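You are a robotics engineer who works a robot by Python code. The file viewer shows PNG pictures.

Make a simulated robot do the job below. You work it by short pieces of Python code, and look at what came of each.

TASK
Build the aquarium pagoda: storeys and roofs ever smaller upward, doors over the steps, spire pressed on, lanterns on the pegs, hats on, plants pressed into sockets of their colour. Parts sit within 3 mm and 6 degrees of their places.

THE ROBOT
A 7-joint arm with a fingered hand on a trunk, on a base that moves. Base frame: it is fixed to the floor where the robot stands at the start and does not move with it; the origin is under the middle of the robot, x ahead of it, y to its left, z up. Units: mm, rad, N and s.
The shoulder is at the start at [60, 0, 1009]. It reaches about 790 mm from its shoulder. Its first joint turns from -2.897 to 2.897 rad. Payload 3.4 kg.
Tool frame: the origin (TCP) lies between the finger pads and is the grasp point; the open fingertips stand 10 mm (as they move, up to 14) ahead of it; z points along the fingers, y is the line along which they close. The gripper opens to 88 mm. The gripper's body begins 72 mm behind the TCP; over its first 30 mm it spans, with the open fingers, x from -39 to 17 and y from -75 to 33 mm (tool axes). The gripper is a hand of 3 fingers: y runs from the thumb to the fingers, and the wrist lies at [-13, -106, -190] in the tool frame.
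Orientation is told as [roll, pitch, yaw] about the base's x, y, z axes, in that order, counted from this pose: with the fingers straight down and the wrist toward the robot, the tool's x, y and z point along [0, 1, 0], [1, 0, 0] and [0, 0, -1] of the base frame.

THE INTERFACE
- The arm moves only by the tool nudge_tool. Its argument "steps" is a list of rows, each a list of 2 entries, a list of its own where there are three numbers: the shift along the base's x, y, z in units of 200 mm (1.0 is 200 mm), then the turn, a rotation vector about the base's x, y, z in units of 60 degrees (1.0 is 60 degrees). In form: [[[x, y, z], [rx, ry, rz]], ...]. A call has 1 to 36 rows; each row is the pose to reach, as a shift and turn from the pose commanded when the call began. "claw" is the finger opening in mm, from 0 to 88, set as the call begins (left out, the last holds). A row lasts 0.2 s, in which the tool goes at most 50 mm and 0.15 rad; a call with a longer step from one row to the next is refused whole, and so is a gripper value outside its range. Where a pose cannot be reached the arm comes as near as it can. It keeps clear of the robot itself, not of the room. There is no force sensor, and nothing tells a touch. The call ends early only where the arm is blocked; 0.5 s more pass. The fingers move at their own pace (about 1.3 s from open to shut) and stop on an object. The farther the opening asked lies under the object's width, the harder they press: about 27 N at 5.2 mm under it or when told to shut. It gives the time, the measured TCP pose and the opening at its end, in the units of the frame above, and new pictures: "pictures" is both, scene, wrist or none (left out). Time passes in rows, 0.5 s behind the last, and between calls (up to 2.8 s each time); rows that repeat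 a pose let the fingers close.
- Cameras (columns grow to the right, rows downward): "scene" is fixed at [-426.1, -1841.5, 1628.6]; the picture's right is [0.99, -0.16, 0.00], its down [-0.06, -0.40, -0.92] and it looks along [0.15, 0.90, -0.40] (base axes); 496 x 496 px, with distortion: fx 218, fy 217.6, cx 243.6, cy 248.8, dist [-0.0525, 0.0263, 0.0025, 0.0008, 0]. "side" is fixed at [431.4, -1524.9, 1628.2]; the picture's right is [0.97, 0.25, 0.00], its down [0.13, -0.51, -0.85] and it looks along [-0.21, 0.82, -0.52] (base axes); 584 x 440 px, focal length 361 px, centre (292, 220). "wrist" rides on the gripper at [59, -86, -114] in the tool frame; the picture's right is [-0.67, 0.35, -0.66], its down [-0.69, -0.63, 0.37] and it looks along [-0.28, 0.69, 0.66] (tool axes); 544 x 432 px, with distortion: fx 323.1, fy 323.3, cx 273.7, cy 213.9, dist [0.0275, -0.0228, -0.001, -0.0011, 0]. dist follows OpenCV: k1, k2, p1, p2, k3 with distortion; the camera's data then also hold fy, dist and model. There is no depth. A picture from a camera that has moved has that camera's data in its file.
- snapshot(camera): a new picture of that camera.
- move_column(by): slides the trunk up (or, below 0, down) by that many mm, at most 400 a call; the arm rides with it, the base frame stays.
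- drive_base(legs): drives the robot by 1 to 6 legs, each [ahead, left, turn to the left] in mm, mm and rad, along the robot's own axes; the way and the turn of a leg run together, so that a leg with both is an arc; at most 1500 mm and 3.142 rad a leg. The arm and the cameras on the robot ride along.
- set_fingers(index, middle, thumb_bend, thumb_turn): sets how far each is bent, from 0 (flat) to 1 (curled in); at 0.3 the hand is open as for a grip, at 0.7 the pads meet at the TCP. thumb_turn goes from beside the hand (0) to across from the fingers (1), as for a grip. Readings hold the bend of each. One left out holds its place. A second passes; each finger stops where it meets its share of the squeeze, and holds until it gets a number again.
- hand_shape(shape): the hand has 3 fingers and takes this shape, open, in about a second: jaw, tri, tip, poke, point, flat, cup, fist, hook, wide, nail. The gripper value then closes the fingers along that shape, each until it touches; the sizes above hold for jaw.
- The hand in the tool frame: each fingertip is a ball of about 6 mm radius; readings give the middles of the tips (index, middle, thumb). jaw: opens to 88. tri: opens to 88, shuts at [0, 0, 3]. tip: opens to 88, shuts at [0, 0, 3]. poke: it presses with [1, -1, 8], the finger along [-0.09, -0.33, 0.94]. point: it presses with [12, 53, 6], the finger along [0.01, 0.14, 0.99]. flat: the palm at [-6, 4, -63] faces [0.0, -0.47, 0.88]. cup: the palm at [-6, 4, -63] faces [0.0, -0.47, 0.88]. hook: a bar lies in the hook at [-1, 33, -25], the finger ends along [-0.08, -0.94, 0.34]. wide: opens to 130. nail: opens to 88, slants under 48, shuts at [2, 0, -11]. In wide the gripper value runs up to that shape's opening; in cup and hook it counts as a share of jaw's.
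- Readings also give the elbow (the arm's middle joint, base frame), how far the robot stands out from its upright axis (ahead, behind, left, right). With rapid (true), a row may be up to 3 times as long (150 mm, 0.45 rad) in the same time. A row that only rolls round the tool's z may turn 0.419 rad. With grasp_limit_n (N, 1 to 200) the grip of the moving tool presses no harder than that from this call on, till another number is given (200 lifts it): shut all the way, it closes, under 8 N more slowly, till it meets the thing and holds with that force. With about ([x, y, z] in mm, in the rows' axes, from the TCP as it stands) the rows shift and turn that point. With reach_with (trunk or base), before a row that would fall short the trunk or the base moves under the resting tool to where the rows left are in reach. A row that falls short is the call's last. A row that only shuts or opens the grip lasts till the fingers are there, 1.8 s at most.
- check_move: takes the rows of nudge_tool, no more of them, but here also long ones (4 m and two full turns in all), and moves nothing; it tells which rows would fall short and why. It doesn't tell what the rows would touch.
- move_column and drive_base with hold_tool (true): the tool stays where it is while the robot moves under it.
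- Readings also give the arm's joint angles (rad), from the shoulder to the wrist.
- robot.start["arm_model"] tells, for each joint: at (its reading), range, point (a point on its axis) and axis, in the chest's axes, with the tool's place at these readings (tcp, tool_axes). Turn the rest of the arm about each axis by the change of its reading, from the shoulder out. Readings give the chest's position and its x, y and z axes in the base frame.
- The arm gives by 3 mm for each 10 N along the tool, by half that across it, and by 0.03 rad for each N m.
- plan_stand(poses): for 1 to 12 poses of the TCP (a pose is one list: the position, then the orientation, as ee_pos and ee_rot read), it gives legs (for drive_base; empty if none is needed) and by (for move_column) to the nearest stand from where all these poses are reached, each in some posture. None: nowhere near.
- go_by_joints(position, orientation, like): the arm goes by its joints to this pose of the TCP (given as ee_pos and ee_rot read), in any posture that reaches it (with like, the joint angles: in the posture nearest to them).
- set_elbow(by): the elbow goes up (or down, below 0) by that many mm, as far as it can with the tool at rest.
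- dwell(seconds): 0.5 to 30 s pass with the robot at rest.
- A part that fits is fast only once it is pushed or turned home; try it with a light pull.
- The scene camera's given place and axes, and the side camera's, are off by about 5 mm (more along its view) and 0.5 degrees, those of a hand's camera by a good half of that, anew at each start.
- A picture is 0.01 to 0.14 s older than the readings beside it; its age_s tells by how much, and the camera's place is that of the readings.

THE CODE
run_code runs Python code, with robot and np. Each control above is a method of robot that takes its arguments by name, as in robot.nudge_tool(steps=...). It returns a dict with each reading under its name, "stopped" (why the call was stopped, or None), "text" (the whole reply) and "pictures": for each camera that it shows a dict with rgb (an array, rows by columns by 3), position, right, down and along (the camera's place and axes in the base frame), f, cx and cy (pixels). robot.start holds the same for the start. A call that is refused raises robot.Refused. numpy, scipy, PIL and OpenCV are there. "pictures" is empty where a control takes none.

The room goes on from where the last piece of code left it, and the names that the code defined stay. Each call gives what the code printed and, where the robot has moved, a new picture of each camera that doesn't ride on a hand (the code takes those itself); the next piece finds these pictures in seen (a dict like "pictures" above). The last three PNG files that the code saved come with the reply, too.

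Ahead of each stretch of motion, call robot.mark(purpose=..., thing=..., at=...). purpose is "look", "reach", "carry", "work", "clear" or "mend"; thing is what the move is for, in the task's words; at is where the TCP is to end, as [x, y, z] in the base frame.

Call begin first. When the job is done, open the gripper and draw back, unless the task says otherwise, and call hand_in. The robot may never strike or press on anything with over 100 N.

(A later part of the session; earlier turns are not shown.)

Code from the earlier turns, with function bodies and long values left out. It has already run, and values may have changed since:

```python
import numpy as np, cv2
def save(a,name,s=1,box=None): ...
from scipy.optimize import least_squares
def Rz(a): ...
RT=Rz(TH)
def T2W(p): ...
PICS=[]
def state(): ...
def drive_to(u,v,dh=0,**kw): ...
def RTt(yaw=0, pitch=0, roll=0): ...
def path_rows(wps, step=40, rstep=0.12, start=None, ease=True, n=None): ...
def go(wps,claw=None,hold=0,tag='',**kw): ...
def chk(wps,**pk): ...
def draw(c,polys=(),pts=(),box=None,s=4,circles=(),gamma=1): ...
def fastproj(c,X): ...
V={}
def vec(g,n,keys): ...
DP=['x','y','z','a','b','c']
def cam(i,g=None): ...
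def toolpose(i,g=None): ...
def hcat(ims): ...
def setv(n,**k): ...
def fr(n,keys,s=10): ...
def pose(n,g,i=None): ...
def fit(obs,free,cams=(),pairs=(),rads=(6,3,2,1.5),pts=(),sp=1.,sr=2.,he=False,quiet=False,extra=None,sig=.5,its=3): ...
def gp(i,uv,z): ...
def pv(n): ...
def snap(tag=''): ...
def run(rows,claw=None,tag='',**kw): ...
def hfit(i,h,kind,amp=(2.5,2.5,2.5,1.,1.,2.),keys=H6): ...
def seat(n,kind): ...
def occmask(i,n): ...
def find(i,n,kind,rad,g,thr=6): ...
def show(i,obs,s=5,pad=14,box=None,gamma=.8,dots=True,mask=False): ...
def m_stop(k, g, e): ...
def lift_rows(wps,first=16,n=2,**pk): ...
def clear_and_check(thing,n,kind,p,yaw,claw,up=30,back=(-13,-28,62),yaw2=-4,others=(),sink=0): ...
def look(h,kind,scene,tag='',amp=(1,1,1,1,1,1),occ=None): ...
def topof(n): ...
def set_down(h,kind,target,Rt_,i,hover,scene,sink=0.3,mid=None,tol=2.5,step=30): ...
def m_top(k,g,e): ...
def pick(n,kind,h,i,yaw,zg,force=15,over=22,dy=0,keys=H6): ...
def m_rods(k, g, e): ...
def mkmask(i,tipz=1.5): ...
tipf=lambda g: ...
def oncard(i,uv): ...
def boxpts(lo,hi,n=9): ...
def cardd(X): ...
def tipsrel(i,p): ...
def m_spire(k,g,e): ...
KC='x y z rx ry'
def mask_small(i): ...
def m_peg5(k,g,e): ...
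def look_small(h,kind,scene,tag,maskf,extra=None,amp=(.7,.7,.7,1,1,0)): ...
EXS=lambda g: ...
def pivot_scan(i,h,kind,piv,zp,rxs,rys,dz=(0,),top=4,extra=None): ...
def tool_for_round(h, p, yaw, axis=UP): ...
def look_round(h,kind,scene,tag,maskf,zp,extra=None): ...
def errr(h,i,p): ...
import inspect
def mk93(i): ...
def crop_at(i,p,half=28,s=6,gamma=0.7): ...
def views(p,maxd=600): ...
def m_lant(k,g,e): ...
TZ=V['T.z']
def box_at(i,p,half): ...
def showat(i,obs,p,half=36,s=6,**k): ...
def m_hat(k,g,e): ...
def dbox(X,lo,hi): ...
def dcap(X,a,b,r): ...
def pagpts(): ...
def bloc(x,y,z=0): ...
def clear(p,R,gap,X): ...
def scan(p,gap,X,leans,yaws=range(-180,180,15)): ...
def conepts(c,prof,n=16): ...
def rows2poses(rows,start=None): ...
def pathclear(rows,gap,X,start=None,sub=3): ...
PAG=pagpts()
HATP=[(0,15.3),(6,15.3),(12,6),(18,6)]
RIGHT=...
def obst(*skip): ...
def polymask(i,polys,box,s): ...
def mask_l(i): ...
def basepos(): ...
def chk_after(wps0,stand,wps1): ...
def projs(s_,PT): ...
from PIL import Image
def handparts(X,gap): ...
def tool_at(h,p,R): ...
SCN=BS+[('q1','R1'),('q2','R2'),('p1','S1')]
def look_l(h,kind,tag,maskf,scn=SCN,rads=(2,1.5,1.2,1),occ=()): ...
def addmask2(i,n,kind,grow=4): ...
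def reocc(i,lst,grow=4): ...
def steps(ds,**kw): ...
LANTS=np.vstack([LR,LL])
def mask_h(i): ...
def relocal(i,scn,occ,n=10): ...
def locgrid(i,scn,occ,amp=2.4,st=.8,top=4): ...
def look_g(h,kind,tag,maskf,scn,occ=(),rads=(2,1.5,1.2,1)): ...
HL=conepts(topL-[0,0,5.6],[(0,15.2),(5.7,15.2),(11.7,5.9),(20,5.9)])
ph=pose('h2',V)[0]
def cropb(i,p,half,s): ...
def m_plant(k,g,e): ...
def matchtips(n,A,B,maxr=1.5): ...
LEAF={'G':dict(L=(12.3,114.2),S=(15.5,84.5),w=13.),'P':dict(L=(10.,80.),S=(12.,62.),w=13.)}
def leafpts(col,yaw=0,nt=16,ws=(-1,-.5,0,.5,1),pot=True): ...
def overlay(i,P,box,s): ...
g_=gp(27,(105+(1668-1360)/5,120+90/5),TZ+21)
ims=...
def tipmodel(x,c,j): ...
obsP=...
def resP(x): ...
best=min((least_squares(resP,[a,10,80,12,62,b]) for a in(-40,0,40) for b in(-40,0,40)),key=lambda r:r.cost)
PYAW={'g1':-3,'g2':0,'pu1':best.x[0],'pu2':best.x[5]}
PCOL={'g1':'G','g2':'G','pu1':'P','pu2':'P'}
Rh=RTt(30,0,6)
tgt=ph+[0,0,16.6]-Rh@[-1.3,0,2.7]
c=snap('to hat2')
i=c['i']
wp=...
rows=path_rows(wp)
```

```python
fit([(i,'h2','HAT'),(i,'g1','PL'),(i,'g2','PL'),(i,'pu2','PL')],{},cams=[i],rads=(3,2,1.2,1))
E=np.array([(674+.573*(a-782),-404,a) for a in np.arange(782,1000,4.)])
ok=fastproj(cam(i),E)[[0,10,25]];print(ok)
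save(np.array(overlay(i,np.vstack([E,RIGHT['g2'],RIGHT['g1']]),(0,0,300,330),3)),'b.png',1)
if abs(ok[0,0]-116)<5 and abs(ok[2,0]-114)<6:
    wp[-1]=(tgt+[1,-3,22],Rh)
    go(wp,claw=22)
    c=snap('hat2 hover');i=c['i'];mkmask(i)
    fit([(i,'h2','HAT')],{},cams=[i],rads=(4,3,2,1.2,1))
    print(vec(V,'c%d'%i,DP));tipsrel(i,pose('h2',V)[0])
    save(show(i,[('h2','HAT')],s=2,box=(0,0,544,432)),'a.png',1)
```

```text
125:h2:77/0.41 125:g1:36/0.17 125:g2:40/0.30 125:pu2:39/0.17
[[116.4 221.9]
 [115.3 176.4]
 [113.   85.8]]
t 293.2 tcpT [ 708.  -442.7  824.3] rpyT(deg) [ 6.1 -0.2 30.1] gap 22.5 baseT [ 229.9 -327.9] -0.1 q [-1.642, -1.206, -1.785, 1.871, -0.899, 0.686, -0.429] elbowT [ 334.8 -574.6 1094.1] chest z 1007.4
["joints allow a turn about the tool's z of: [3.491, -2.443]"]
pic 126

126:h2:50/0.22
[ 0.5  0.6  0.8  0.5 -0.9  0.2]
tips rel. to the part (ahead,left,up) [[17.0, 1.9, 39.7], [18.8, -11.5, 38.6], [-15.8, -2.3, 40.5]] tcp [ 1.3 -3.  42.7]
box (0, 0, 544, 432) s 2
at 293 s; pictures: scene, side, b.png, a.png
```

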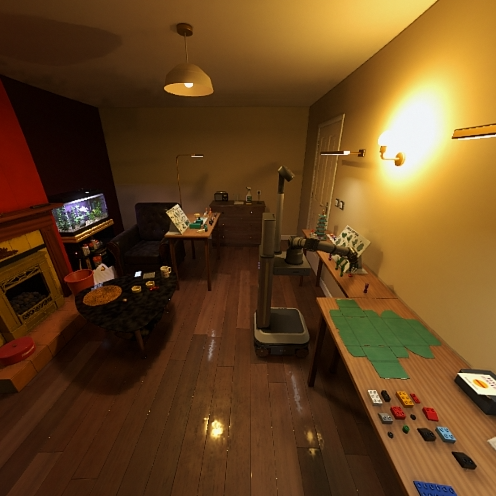

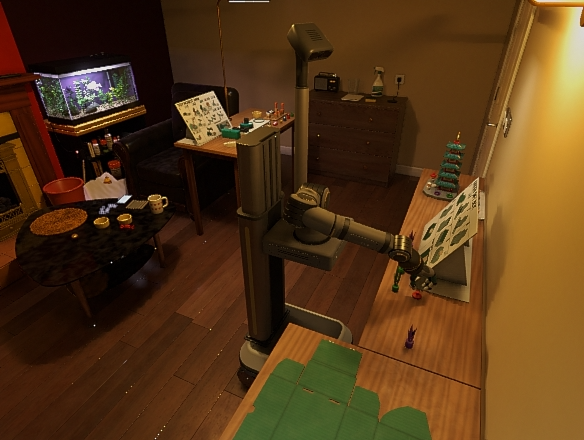

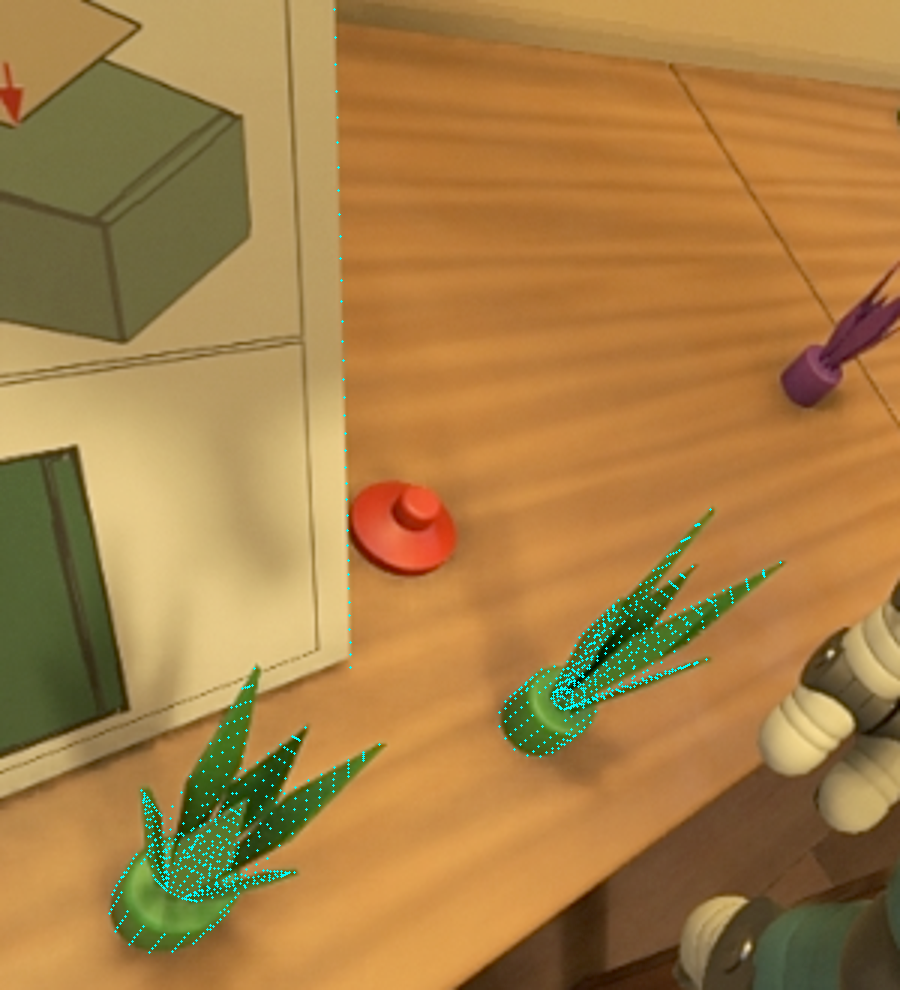

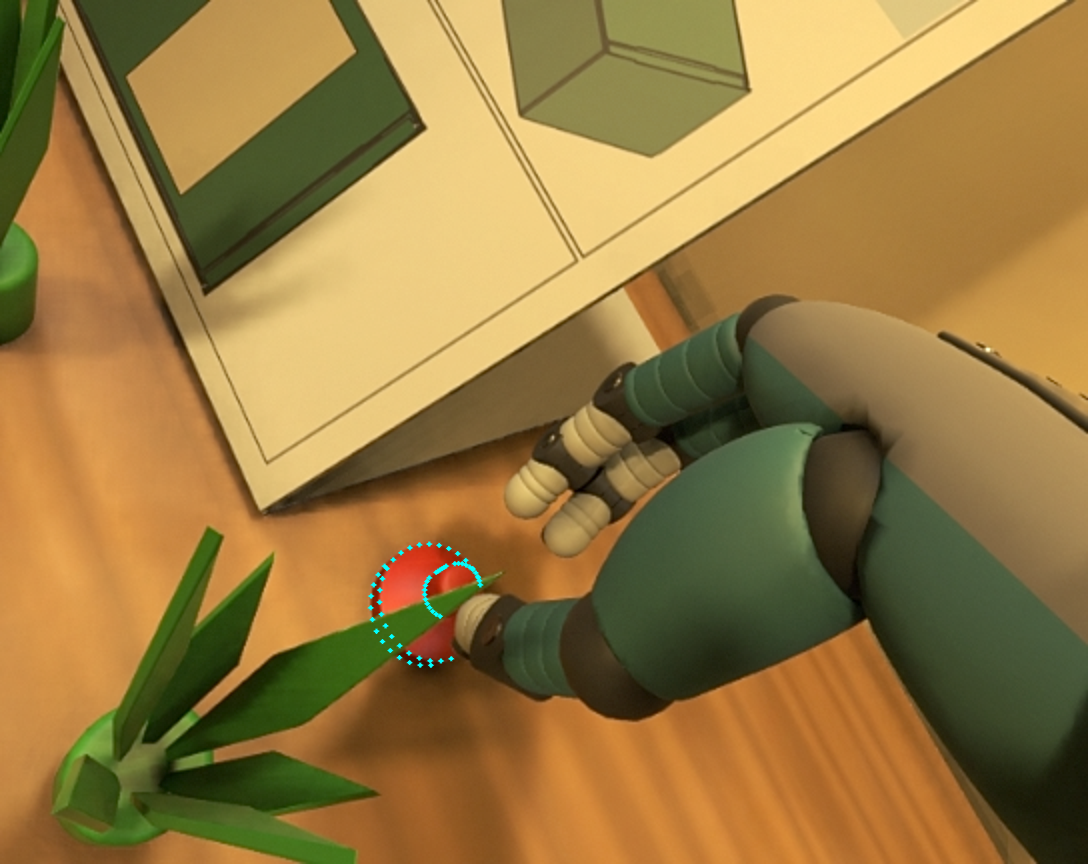

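```python
def leafmask(i,P,grow=3):
    u=fastproj(cam(i),P);m=np.zeros((432,544),'u1')
    for a in u:
        if np.isfinite(a).all() and abs(a).max()<2000: cv2.circle(m,(int(a[0]),int(a[1])),grow,255,-1)
    PICS[i]['mask']=PICS[i]['mask']|m
G2L=pose('g2',V)[0]+leafpts('G',0,nt=120,ws=np.linspace(-1,1,11),pot=False)
leafmask(i,G2L)
fit([(i,'h2','HAT'),(i,'g2','PL'),(i,'g1','PL')],{},cams=[i],rads=(3,2,1.2,1))
print(vec(V,'c%d'%i,DP));tipsrel(i,pose('h2',V)[0])
tgt=ph+[0,0,16.8]-Rh@[-1.3,0,2.7]
print(clear(tgt,Rh,22,obst('h2')))
go([(tgt+[0,-.5,11],Rh),(tgt,Rh)],start=toolpose(i),n=3)
c=snap('hat2 at');i=c['i'];mkmask(i);leafmask(i,G2L,5)
fit([(i,'h2','HAT'),(i,'g2','PL'),(i,'g1','PL')],{},cams=[i],rads=(3,2,1.2,1))
print(vec(V,'c%d'%i,DP));tipsrel(i,pose('h2',V)[0])
save(show(i,[('h2','HAT'),('g2','PL'),('g1','PL')],s=3,box=(0,100,400,432)),'a.png',1)
```

```text
126:h2:36/0.32 126:g2:21/0.19 126:g1:15/0.15
[ 0.2  0.7  1.1  0.3 -1.3  1.2]
tips rel. to the part (ahead,left,up) [[16.8, 2.2, 40.0], [18.6, -11.2, 39.0], [-16.0, -2.0, 40.8]] tcp [ 1.1 -2.6 43. ]
(np.float64(10.805934240558603), 'idx')
t 294.2 tcpT [ 704.  -439.6  800.8] rpyT(deg) [ 6.1 -0.2 30. ] gap 22.5 baseT [ 229.9 -327.9] -0.1 q [-1.651, -1.225, -1.841, 1.894, -0.935, 0.628, -0.424] elbowT [ 336.9 -577.9 1086.6] chest z 1007.4
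["joints allow a turn about the tool's z of: [0.698, -2.618]"]
pic 127

127:h2:28/0.26 127:g2:21/0.43 127:g1:17/0.16
[-0.3  0.7  1.  -0.7 -1.5  0.1]
tips rel. to the part (ahead,left,up) [[14.6, 6.8, 16.8], [16.4, -6.6, 15.8], [-18.3, 2.6, 17.6]] tcp [-1.2  1.9 19.8]
box (0, 100, 400, 432) s 3
at 294 s; pictures: scene, side, a.png
```

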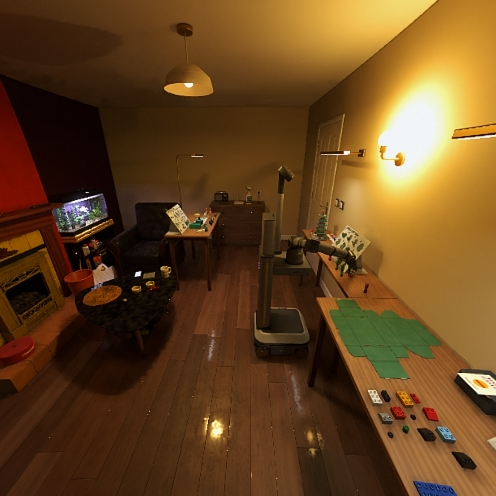

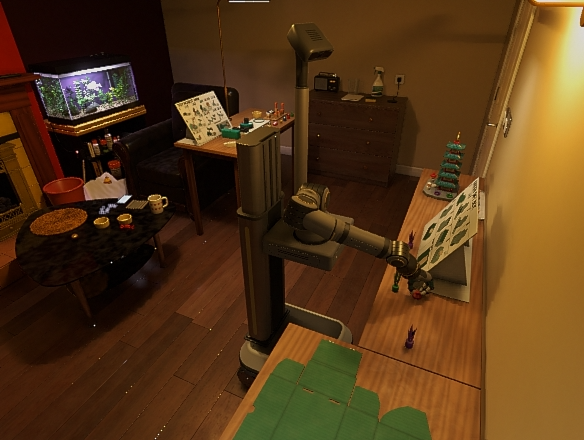

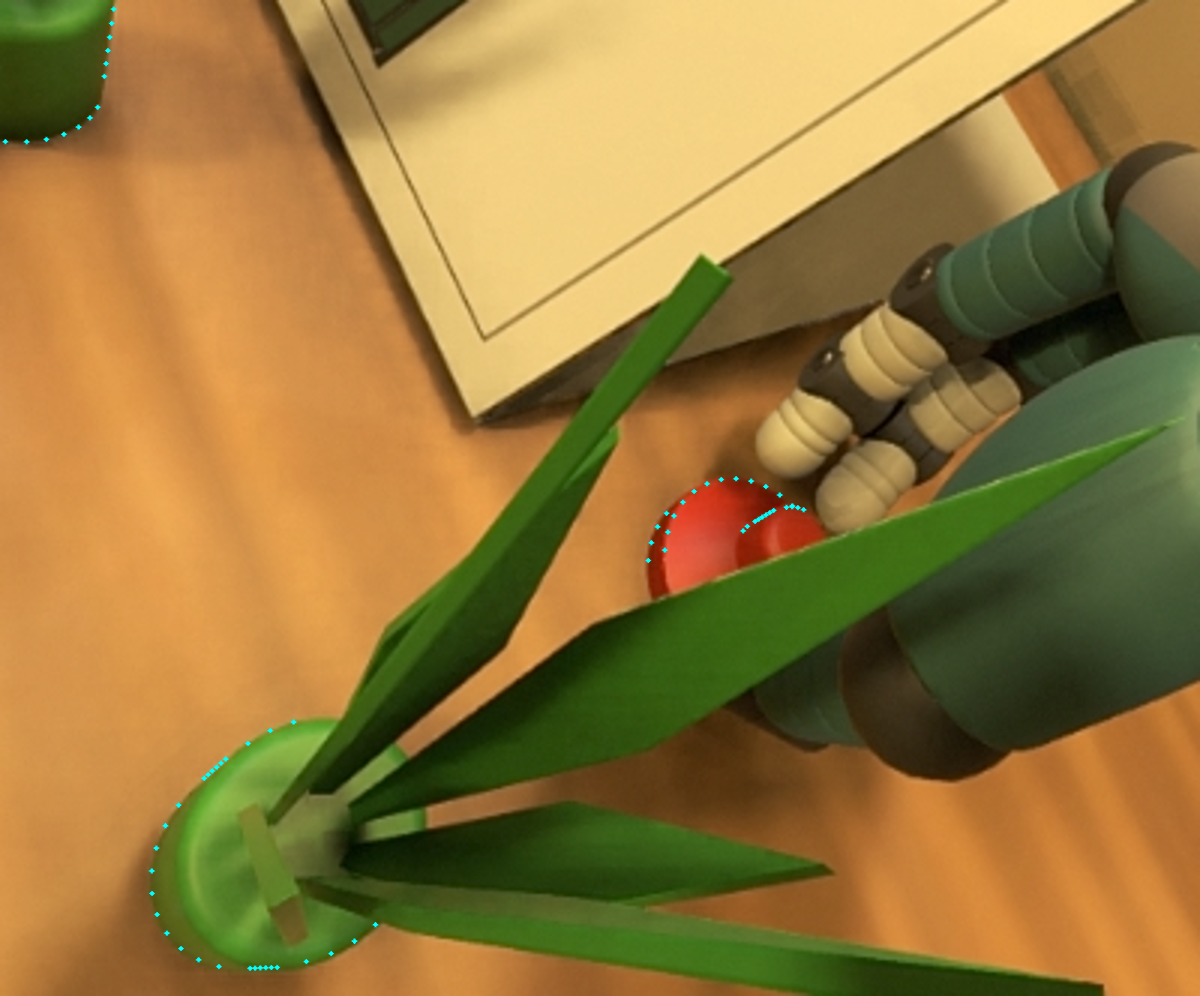

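```python
ia=i
d=np.array([0,0,-.5])+Rz(np.radians(30))@np.array([.6,-.7,0])
row=[(RT@d/200).tolist(),[0,0,0]]
r=run([row]*5,claw=3,grasp_limit_n=2.5);print(r['fingertips'],r['bend'])
c=snap('hat2 gripped');i=c['i']
save(draw(c,box=(185,215,325,345),s=6),'b.png',1)
topR=np.array([648.0,364.1,799.6+34])
robot.mark(purpose='carry',thing='hat',at=T2W(topR+[0,0,13]).tolist())
if r['fingertips'][0][1]>4.5 and r['fingertips'][2][1]<-7:
    steps([(0,-.5,5),(1,-3,16),(2,-8,36)])
    c=snap('hat2 lifted');i=c['i'];mask_h(i);leafmask(i,G2L,4)
    setv('H15',x=-1,y=-3.3,z=-18.8,rx=-5,ry=1,yaw=0)
    fit([(i,'H15','HAT')],fr('H15',KC,2),rads=(3,2,1.2,1))
    save(show(i,[('H15','HAT')],s=6,box=(185,225,325,345)),'a.png',1)
```

```text
t 295.5 tcpT [ 705.3 -440.7  800.5] rpyT(deg) [ 6.1 -0.2 30. ] gap 7.1 baseT [ 229.9 -327.9] -0.1 q [-1.653, -1.229, -1.841, 1.888, -0.934, 0.63, -0.428] elbowT [ 337.4 -576.  1085.3] chest z 1007.4
[[5.7, 9.3, 3.7], [-10.1, 7.9, 3.0], [0.6, -10.5, 2.6]] [0.68, 0.68, 0.67, 1.0]
pic 128
t 296.6 tcpT [ 708.6 -449.4  836.4] rpyT(deg) [ 6.  -0.2 30. ] gap 6.5 baseT [ 229.9 -327.9] -0.1 q [-1.627, -1.196, -1.759, 1.857, -0.876, 0.717, -0.447] elbowT [ 334.9 -575.5 1096.6] chest z 1007.4
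[[5.7, 9.3, 3.7], [-10.1, 7.9, 3.0], [0.6, -10.5, 2.6]]
pic 129
H15.x=-0.23(0.3) H15.y=-1.70(0.2) H15.z=-19.87(0.4) H15.rx=-3.48(0.7) H15.ry=2.15(0.7)
129:H15:41/0.14
box (185, 225, 325, 345) s 6
at 297 s; pictures: scene, side, b.png, a.png
```

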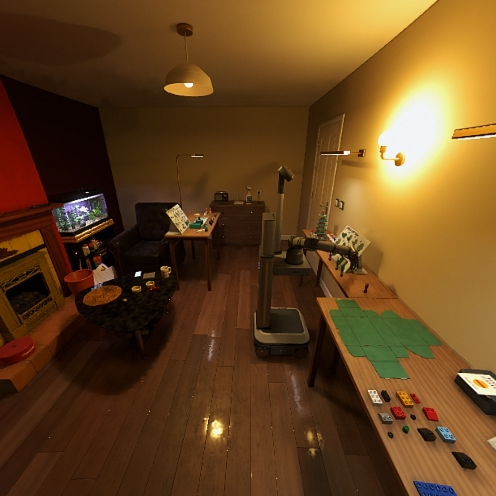

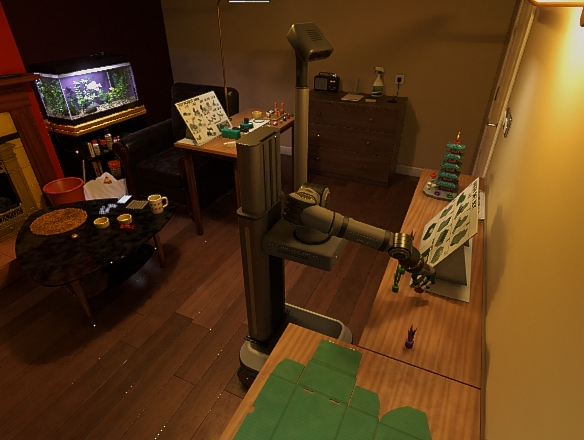

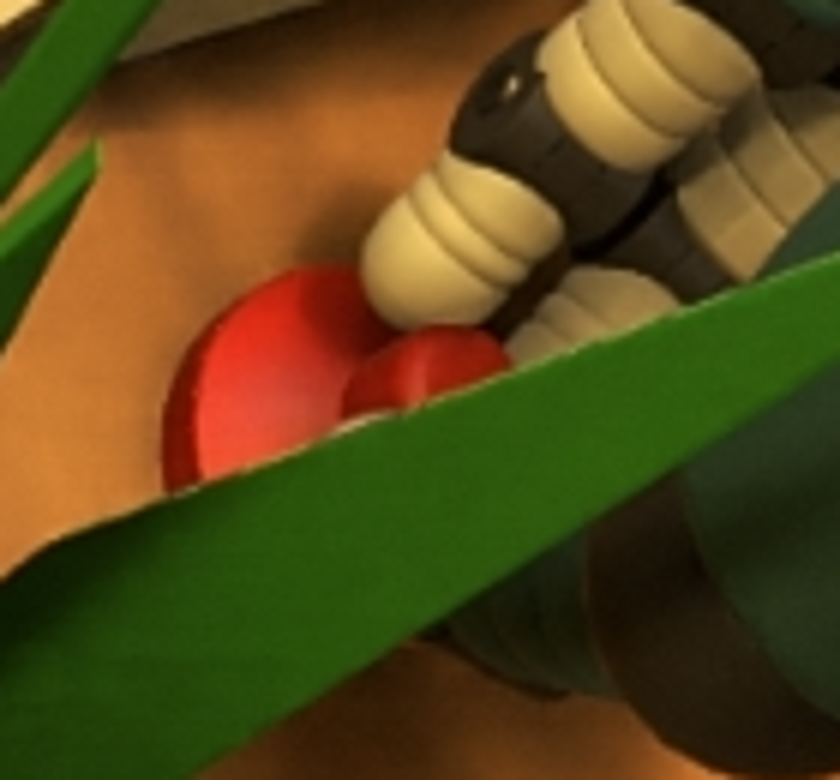

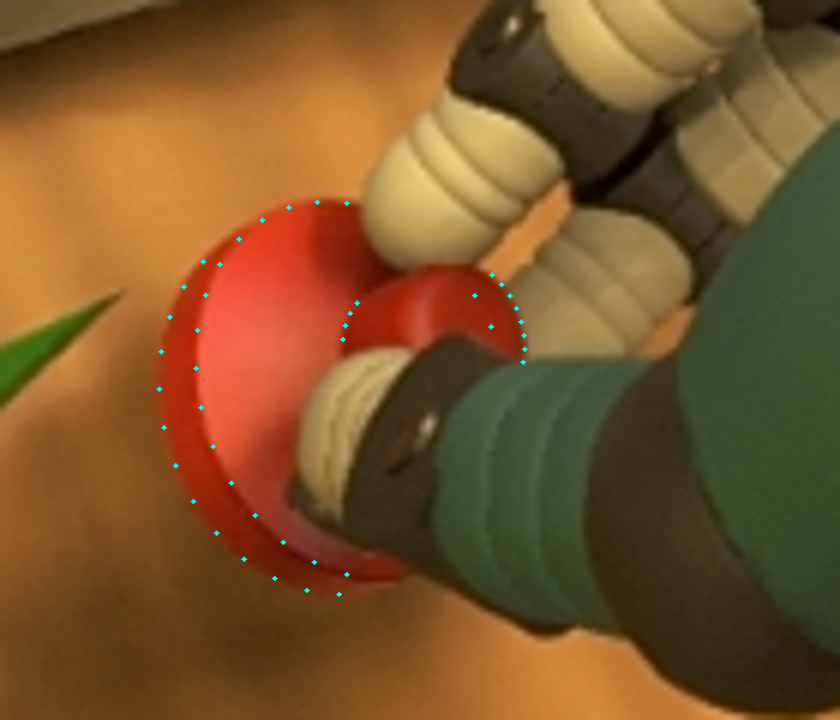

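```python
w0=[(np.array([708,-460,900.]),RTt(26,0,6)),(np.array([680,-445,950.]),RTt(-5,0,5)),(np.array([600,-325,950.]),RTt(-58,0,4))]
m=pathclear(path_rows(w0),8,obst('h2'))
Rp=RTt(-65,-2,3.5);tp=tool_at('H15',topR,Rp)
print([(k,round(v.min(),1)) for k,v in handparts((PAG-tp)@Rp,7).items()],[(k,round(v.min(),1)) for k,v in handparts((PAG-tp+[0,0,5.6])@Rp,7).items()])
w1=[(tp+[-22,-12,50],Rp),(tp+[-2,-1,10],Rp)]
r=chk_after(w0,(230,310),w1)
if m[0]>8 and 'every row' in r['text']:
    go(w0)
    drive_to(230,310);state()
    SCN5=SCN+[('q3','R3'),('lR','L')]
    i=look_g('H15','HAT','hat2 arrived',mask_h,scn=SCN5,occ=[('lR','L')])
    save(show(i,SCN5+[('H15','HAT')],s=4,box=(0,100,320,380)),'a.png',1)
```

```text
clearance 16i 22i 34i 42i 48t 49t 47t 46t 46t 47m 49m 48t 46i 45i 49i
[('idx', np.float64(10.0)), ('mid', np.float64(21.7)), ('thb', np.float64(22.3)), ('body', np.float64(14.2)), ('rear', np.float64(45.5)), ('cam', np.float64(12.6))] [('idx', np.float64(7.2)), ('mid', np.float64(20.1)), ('thb', np.float64(20.9)), ('body', np.float64(14.6)), ('rear', np.float64(45.0)), ('cam', np.float64(14.1))]
every row is in reach
fingertips at the last pose, as now bent (base frame): [[594.0, -390.0, 861.0], [580.0, -393.0, 860.0], [585.0, -373.0, 860.0]]
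t 300.7 tcpT [ 599.7 -323.6  950.5] rpyT(deg) [  4.    0.2 -58.2] gap 6.5 baseT [ 229.9 -327.9] -0.1 q [-0.658, -0.272, -0.281, 2.361, -0.841, 1.026, 1.861] elbowT [ 263.9 -361.5 1263.6] chest z 1005.6
["joints allow a turn about the tool's z of: [2.618, -4.887]"]
t 304.1 tcpT [600.2 314.1 950. ] rpyT(deg) [  3.8   0.1 -57.5] gap 6.5 baseT [224.2 300.1] 0.4 q [-0.656, -0.271, -0.281, 2.361, -0.841, 1.026, 1.861] elbowT [ 263.3  270.  1264.7] chest z 1007.4
pic 130
H15.x=0.05(0.3) H15.y=-1.39(0.2) H15.z=-19.66(0.4) H15.rx=-2.15(0.7) H15.ry=2.17(0.6)
130:H15:43/0.13
loc [213, 213, 212, 213] [ 1.3  0.5 -0.5 -5.3  0.7 -0.8] 4.4s
box (0, 100, 320, 380) s 4
at 304 s; pictures: scene, side, a.png
```

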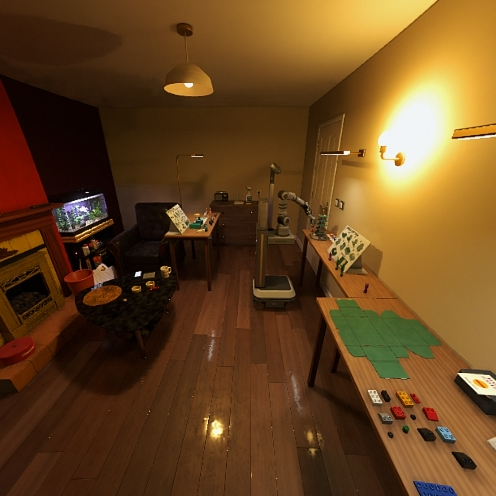

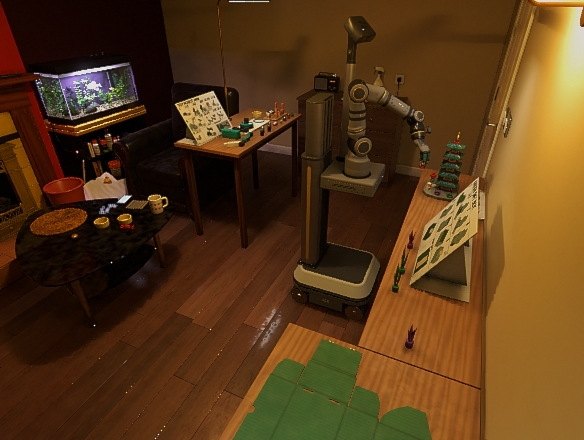

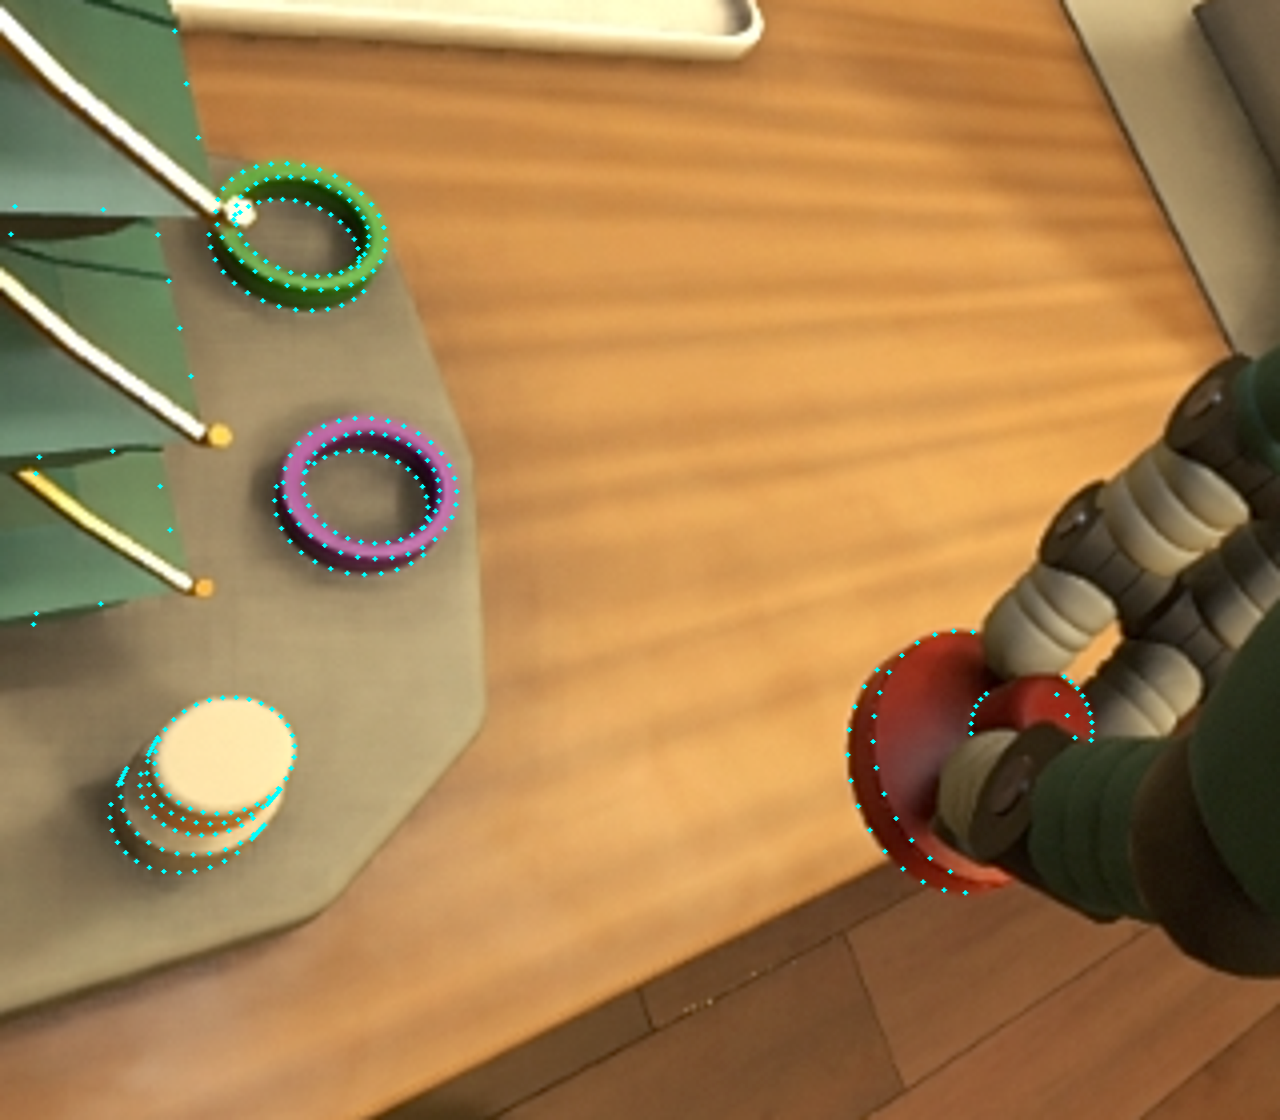

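```python
Rp=RTt(-65,-2.3,2.5);tp=tool_at('H15',topR,Rp)
w1=[(tp+[-22,-12,50],Rp),(tp+[-4,-1,16],Rp),(tp+[-.7,0,5.5],Rp)]
pathclear(path_rows(w1,start=toolpose(i),step=26),7,PAG,start=toolpose(i))
go(w1,start=toolpose(i),step=26)
i=look_g('H15','HAT','hat2 hover',mask_h,scn=SCN5,occ=[('lR','L')])
errr('H15',i,topR)
save(show(i,SCN5+[('H15','HAT')],s=4,box=(0,120,320,380)),'a.png',1)
```

```text
clearance 72c 51c 35c 24i 9i 9i
t 305.8 tcpT [647.1 361.1 858.7] rpyT(deg) [  2.7  -2.  -64.7] gap 6.5 baseT [223.9 298.9] 0.4 q [-0.677, 0.255, -0.211, 2.152, -0.833, 0.92, 2.206] elbowT [ 368.5  358.4 1250.7] chest z 1006.1
["joints allow a turn about the tool's z of: [2.443, -1.047]"]
pic 131
H15.x=-0.17(0.3) H15.y=-1.15(0.2) H15.z=-19.18(0.4) H15.rx=-2.52(0.7) H15.ry=1.96(0.7)
131:H15:39/0.17
loc [107, 109, 109, 108] [-0.7  0.2  1.2  1.5 -4.7 -1.5] 4.1s
held - target [-0.8 -2.8  6.3] lean [-0.5 -0. ] cam corr [-0.7  0.2  1.2  1.5 -4.7 -1.5]
box (0, 120, 320, 380) s 4
at 306 s; pictures: scene, side, a.png
```

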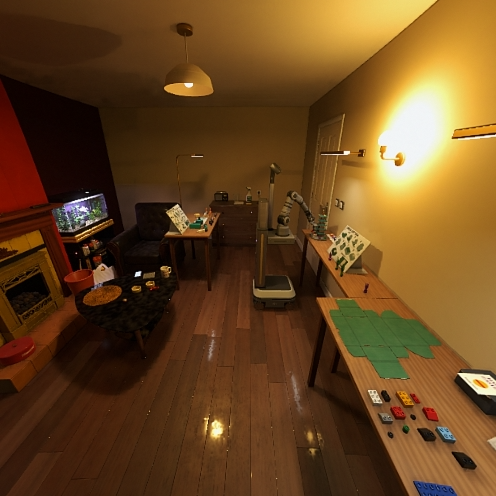

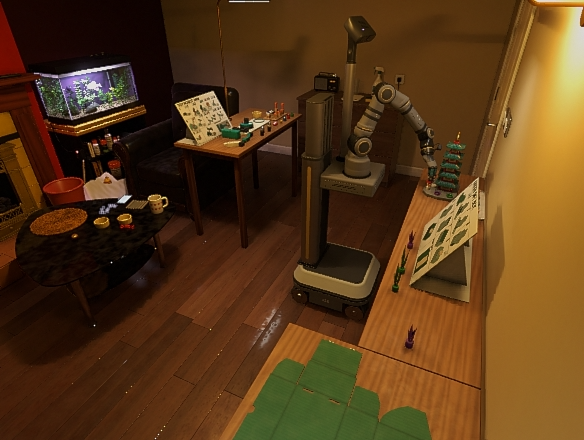

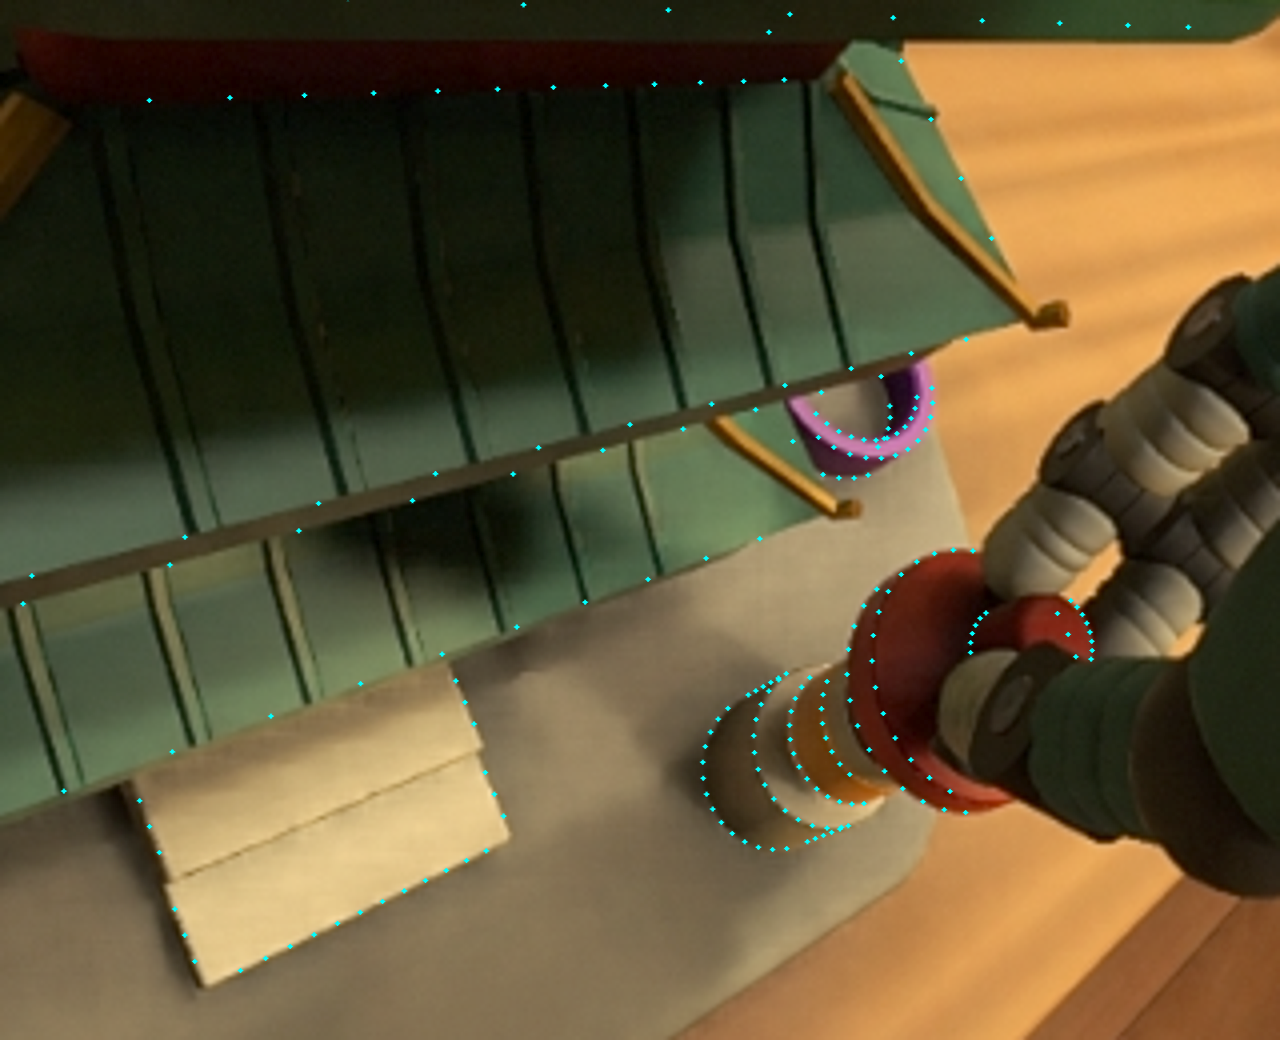

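```python
steps([(.8,2.9,-3),(.8,2.9,-5.3)])
i=look_g('H15','HAT','hat2 over',mask_h,scn=SCN5,occ=[('lR','L')])
errr('H15',i,topR)
save(show(i,SCN5+[('H15','HAT')],s=5,box=(110,180,320,360)),'a.png',1)
```

```text
t 306.7 tcpT [649.2 365.1 852.7] rpyT(deg) [  2.7  -2.  -64.6] gap 6.5 baseT [223.9 298.9] 0.4 q [-0.682, 0.278, -0.208, 2.147, -0.834, 0.911, 2.224] elbowT [ 373.6  359.6 1249.1] chest z 1006.1
[[5.7, 9.3, 3.7], [-10.1, 7.9, 3.0], [-0.2, -10.1, 1.7]]
pic 132
H15.x=-0.28(0.3) H15.y=-1.08(0.2) H15.z=-19.00(0.4) H15.rx=-2.76(0.7) H15.ry=1.92(0.7)
132:H15:42/0.19
loc [84, 88, 76, 93] [-1.1 -0.4 -1.  -1.9 -4.5 -2.2] 3.6s
held - target [-0.   0.7  0.3] lean [-0.2  0.3] cam corr [-1.1 -0.4 -1.  -1.9 -4.5 -2.2]
box (110, 180, 320, 360) s 5
at 307 s; pictures: scene, side, a.png
```

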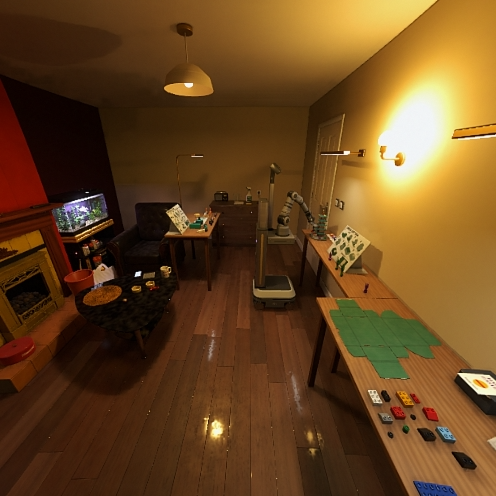

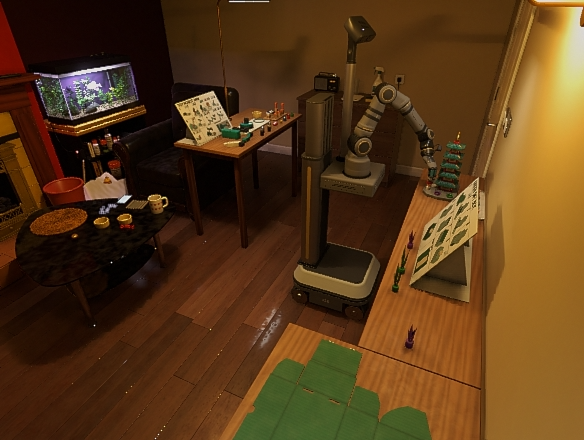

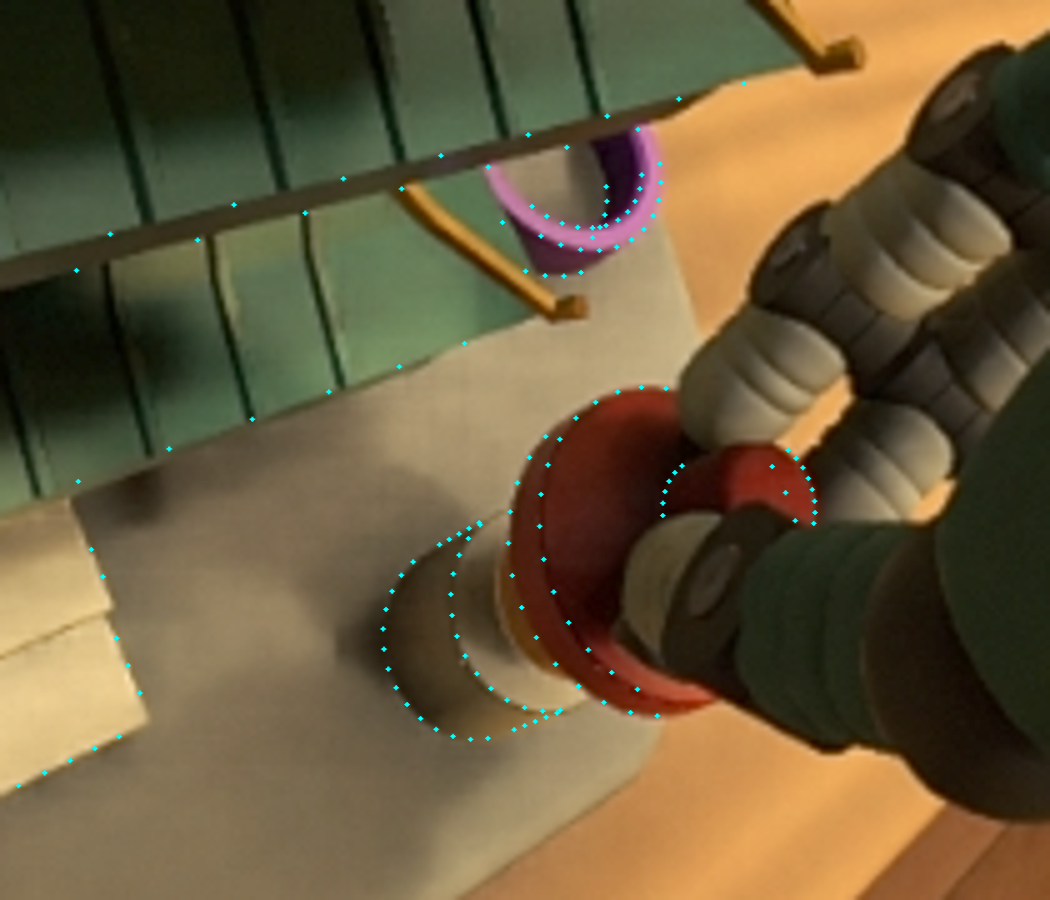

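```python
steps([(0,-.5,-1.5),(0,-.5,-3.7),(0,-.5,-5.8)])
i=look_g('H15','HAT','hat2 down',mask_h,scn=SCN5,occ=[('lR','L')])
errr('H15',i,topR)
save(show(i,SCN5+[('H15','HAT')],s=5,box=(110,180,320,360)),'a.png',1)
```

```text
t 308.2 tcpT [648.3 366.  847.5] rpyT(deg) [  2.7  -2.1 -65.1] gap 6.5 baseT [223.9 298.9] 0.4 q [-0.682, 0.297, -0.209, 2.142, -0.836, 0.904, 2.239] elbowT [ 376.3  366.2 1248.6] chest z 1006.1
[[5.7, 9.3, 3.7], [-10.1, 7.9, 3.0], [-0.2, -10.1, 1.7]]
pic 133
H15.x=-0.57(0.3) H15.y=-1.05(0.2) H15.z=-18.73(0.4) H15.rx=-3.16(0.7) H15.ry=2.69(0.7)
133:H15:42/0.18
loc [60, 73, 72, 76] [-1.3 -0.5  1.2  1.  -5.7 -1.5] 4.4s
held - target [ 0.6  0.9 -3.7] lean [ 0.3 -0.5] cam corr [-1.3 -0.5  1.2  1.  -5.7 -1.5]
box (110, 180, 320, 360) s 5
at 308 s; pictures: scene, side, a.png
```

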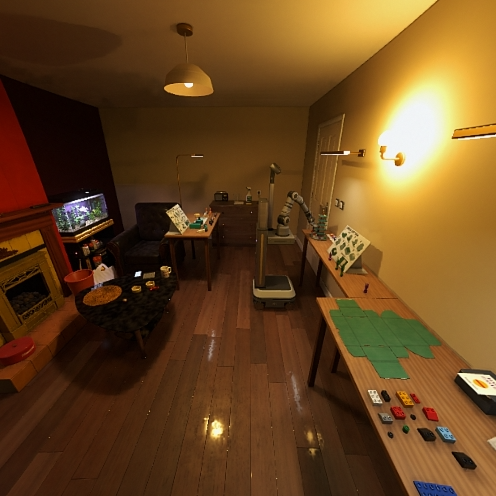

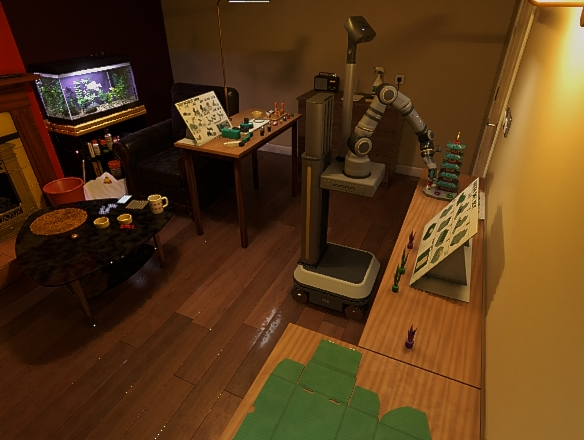

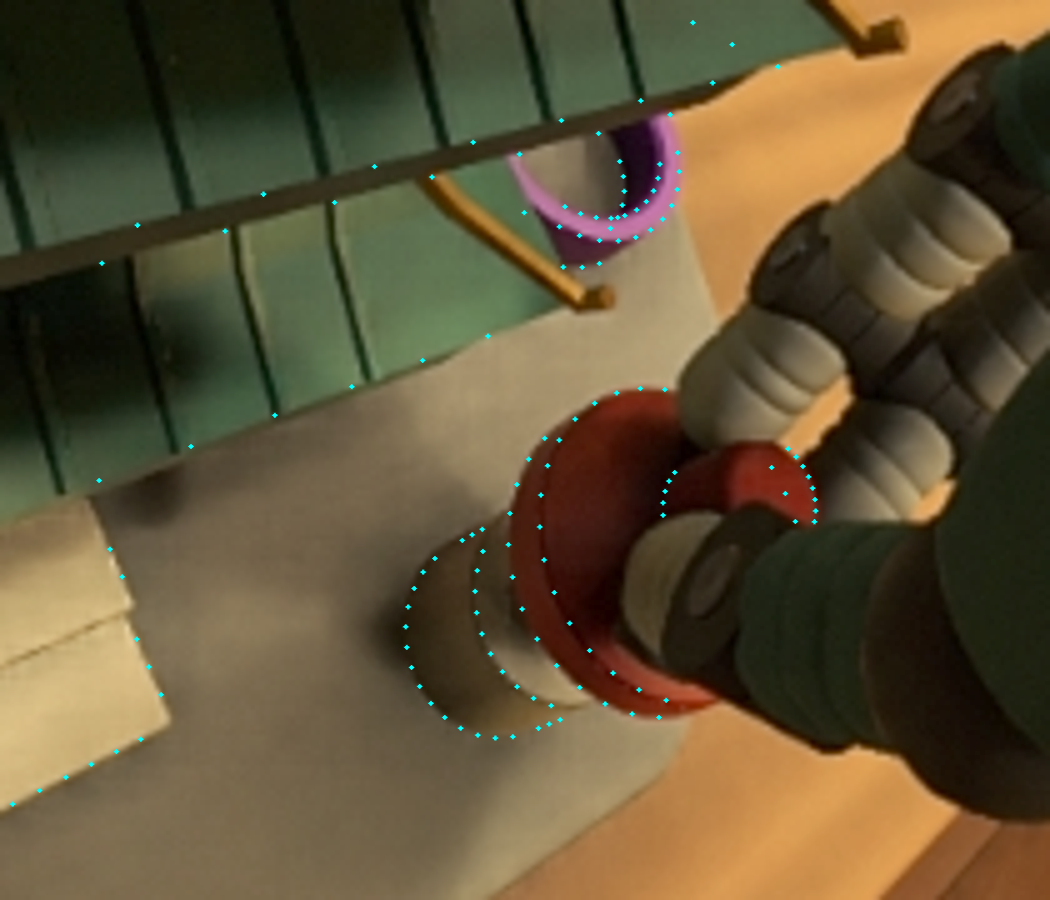

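```python
ihat=i
def palm(X):
    n=np.array([0,-.47,.88]);d=(X-[-6,4,-63])@n
    D=np.c_[d,np.maximum(-30-X[:,0],X[:,0]-17),X[:,1]-33,-110-X[:,2]]
    return np.linalg.norm(np.maximum(D,0),axis=1)+np.minimum(D.max(1),0)
def ownclear(col,rel,lean,ht,gap=20):
    P=leafpts(col,rel,nt=30,pot=False);P=P[P[:,2]>30];R=RTt(0,0,lean);X=(P-[0,0,ht])@R+[-1,0,0]
    D=handparts(X,gap);D.pop('body');D['palm']=palm(X);m={k:v.min() for k,v in D.items()};k=min(m,key=m.get);return m[k],k
print('rel yaw  ',' '.join('%4d '%y for y in range(0,120,15)))
for col,ls in(('G',(-45,-40,-35,25,30,35)),('P',(-40,-30,-20,-10,0,10,20,30))):
    for ln in ls: print(col,'%4d   '%ln,' '.join('%4d%s'%(round(c[0]),c[1][0]) for c in [ownclear(col,y,ln,19.5 if abs(ln)<22 else 18) for y in range(0,120,15)]))
HR=conepts(topR-[0,0,5.6],[(0,15.2),(5.7,15.2),(11.7,5.9),(20,5.9)])
OB=np.vstack([PAG,LANTS,HL,HR])
SK={'gL':bloc(32,88.8),'gR':bloc(32,-88.8),'pL':bloc(-25.95,88.8),'pR':bloc(-25.95,-88.8)}
def anyplant(col,c): return c+np.vstack([leafpts(col,y,nt=14,ws=(-1,0,1)) for y in(0,30,60,90)])
ys=range(-180,180,10)
for nm,ex,ls in(('gL',None,(-40,30)),('gL','pL',(-40,30)),('gR',None,(-40,30)),('gR','pR',(-40,30)),('pL',None,(-30,-20,-10,0,10,20)),('pL','gL',(-40,-30,-20,20,30)),('pR',None,(-10,0,10,20,30)),('pR','gR',(10,20,30,40))):
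    X=OB if ex is None else np.vstack([OB,anyplant('G' if ex[0]=='g' else 'P',SK[ex])])
    for ln in ls:
        cs=[(clear(SK[nm]+[0,0,21],RTt(y,0,ln),30,X),y) for y in ys]
        print(nm,'after',ex,'lean',ln,' '.join('%d:%d%s'%(y,round(c[0]),c[1][0]) for c,y in cs if c[0]>4))
```

```text
rel yaw      0    15    30    45    60    75    90   105 
G  -45       7m    7m    7m    7m    8m    7m    7m    7m
G  -40       4p    3p    4p    6p    8m    7m    7m    5p
G  -35      -1p    0p    2p    3p    3p    3p    2p    0p
G   25      -2p   -1p    1p    1p    2p    1p   -1p   -3p
G   30       2p    4p    6p    7i    6p    3p    2p    1p
G   35       7p    7i    7i    7i    8i    8i    7i    7i
P  -40       6m    6m    6m    7m    7m    6m    6m    6m
P  -30       6p    5p    4p    4p    4p    5p    6p    6m
P  -20       3p    2p    2p    2p    3p    3p    4p    4p
P  -10       0p    0p    0p    1p    1p    2p    2p    1p
P    0       0p    0p    0p    1p    2p    1p    0p    0p
P   10       0p    1p    2p    2p    1p    1p    0p    0p
P   20       4p    6p    4p    3p    3p    2p    2p    2p
P   30       6i    6i    6i    7i    7p    8i    7i    6i
gL after None lean -40 -40:7m -30:11m -20:15m -10:20m 0:23m 10:25t 20:22t 30:17t 40:10r
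gL after None lean 30 -180:25i -170:21i -160:16i -150:12i -140:8i -130:4i 130:7t 140:12t 150:18t 160:23t 170:28t
gL after pL lean -40 -40:7m -30:11m -20:15m -10:13t 0:8t
gL after pL lean 30 130:7t 140:12t 150:13i 160:8i
gR after None lean -40 -180:25m -170:25t -160:21t -150:16t -140:10t -130:6t 120:4m 130:8m 140:11m 150:15m 160:18m 170:21m
gR after None lean 30 -20:10c -10:23c 0:22i 10:18i 20:13i 30:9i
gR after pR lean -40 -170:8m -160:13m -150:16t -140:10t -130:6t
gR after pR lean 30 -10:4t 0:11t 10:15t 20:13i 30:9i
pL after None lean -30 -50:5m -40:9m -30:13m -20:17m -10:21m 0:20t 10:15t 20:11t 30:7t 40:5t 50:4t
pL after None lean -20 -40:6m -30:10m -20:14m -10:19m 0:18t 10:14t 20:10t 30:7t 40:6t
pL after None lean -10 -30:7m -20:12m -10:16m 0:15b 10:12b 20:8b
pL after None lean 0 -170:4c -10:5b 0:5b 10:5b
pL after None lean 10 -170:8i -160:6i
pL after None lean 20 -180:14i -170:10i -160:8i -150:5i
pL after gL lean -40 10:7m 20:12t 30:8t 40:5t
pL after gL lean -30 20:8m 30:7t 40:5t 50:4t
pL after gL lean -20 20:5m 30:7t 40:6t
pL after gL lean 20 -170:10i -160:8i -150:5i
pL after gL lean 30 -180:10t -170:12i -160:9i -150:8i
pR after None lean -10 -180:6r -10:6b 0:8i 10:5i 160:7m 170:9m
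pR after None lean 0 -30:7t -20:10t -10:14t 0:17i 10:11i 20:7i
pR after None lean 10 -40:7t -30:9t -20:12t -10:16t 0:20t 10:16i 20:11i 30:7i
pR after None lean 20 -50:6t -40:7t -30:10t -20:13t -10:17t 0:22t 10:19i 20:14i 30:9i 40:6i
pR after None lean 30 -50:5t -40:7t -30:10t -20:14t -10:19t 0:24t 10:21i 20:16i 30:12i 40:8i 50:4i
pR after gR lean 10 -40:7t -30:5i
pR after gR lean 20 -50:6t -40:7t -30:8i -20:4i
pR after gR lean 30 -50:5t -40:7t -30:10t -20:7i
pR after gR lean 40 -50:5t -40:8t -30:11t -20:10i -10:5i
at 308 s; pictures: none, as the robot has not moved
```

```python
i=ihat;p,R=toolpose(i)
wp=[(p+[-1.5,-.5,16],R),(p+[-22,-12,42],RTt(-60,-1,5)),(np.array([605,325,905.]),RTt(-50,0,7))]
rows=[[[0,0,-.7/200],[0,0,0]]]*2+path_rows(wp,start=(p,R),step=26)
pathclear(rows,24,PAG,start=(p,R));pathclear(rows,24,HR,start=(p,R))
robot.mark(purpose='clear',thing='hat',at=T2W(wp[-1][0]).tolist())
run(rows,claw=24)
c=snap('hat2 placed');i=c['i'];mkmask(i)
setv('hR',x=topR[0],y=topR[1],z=topR[2]-5.6,yaw=0,rx=0,ry=0)
locgrid(i,SCN5,[('hR','HAT'),('lR','L')])
fit([(i,'hR','HAT')],fr('hR',KC,1.5),rads=(2,1.2,1));print(pose('hR',V)[0]-topR)
save(show(i,SCN5+[('hR','HAT')],s=4,box=(0,100,300,380)),'a.png',1)
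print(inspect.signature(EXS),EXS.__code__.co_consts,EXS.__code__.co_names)
```

```text
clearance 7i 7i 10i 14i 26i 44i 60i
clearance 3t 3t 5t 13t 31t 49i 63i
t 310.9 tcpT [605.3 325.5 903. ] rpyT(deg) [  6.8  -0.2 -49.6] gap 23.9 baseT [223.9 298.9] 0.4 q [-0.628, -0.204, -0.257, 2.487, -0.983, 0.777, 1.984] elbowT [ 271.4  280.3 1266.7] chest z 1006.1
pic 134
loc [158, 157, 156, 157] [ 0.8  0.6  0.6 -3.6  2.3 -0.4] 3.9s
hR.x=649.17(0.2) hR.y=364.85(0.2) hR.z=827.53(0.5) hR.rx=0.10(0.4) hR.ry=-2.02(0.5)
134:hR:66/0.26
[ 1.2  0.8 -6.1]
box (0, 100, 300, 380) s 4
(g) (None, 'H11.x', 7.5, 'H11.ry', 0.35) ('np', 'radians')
at 311 s; pictures: scene, side, a.png
```

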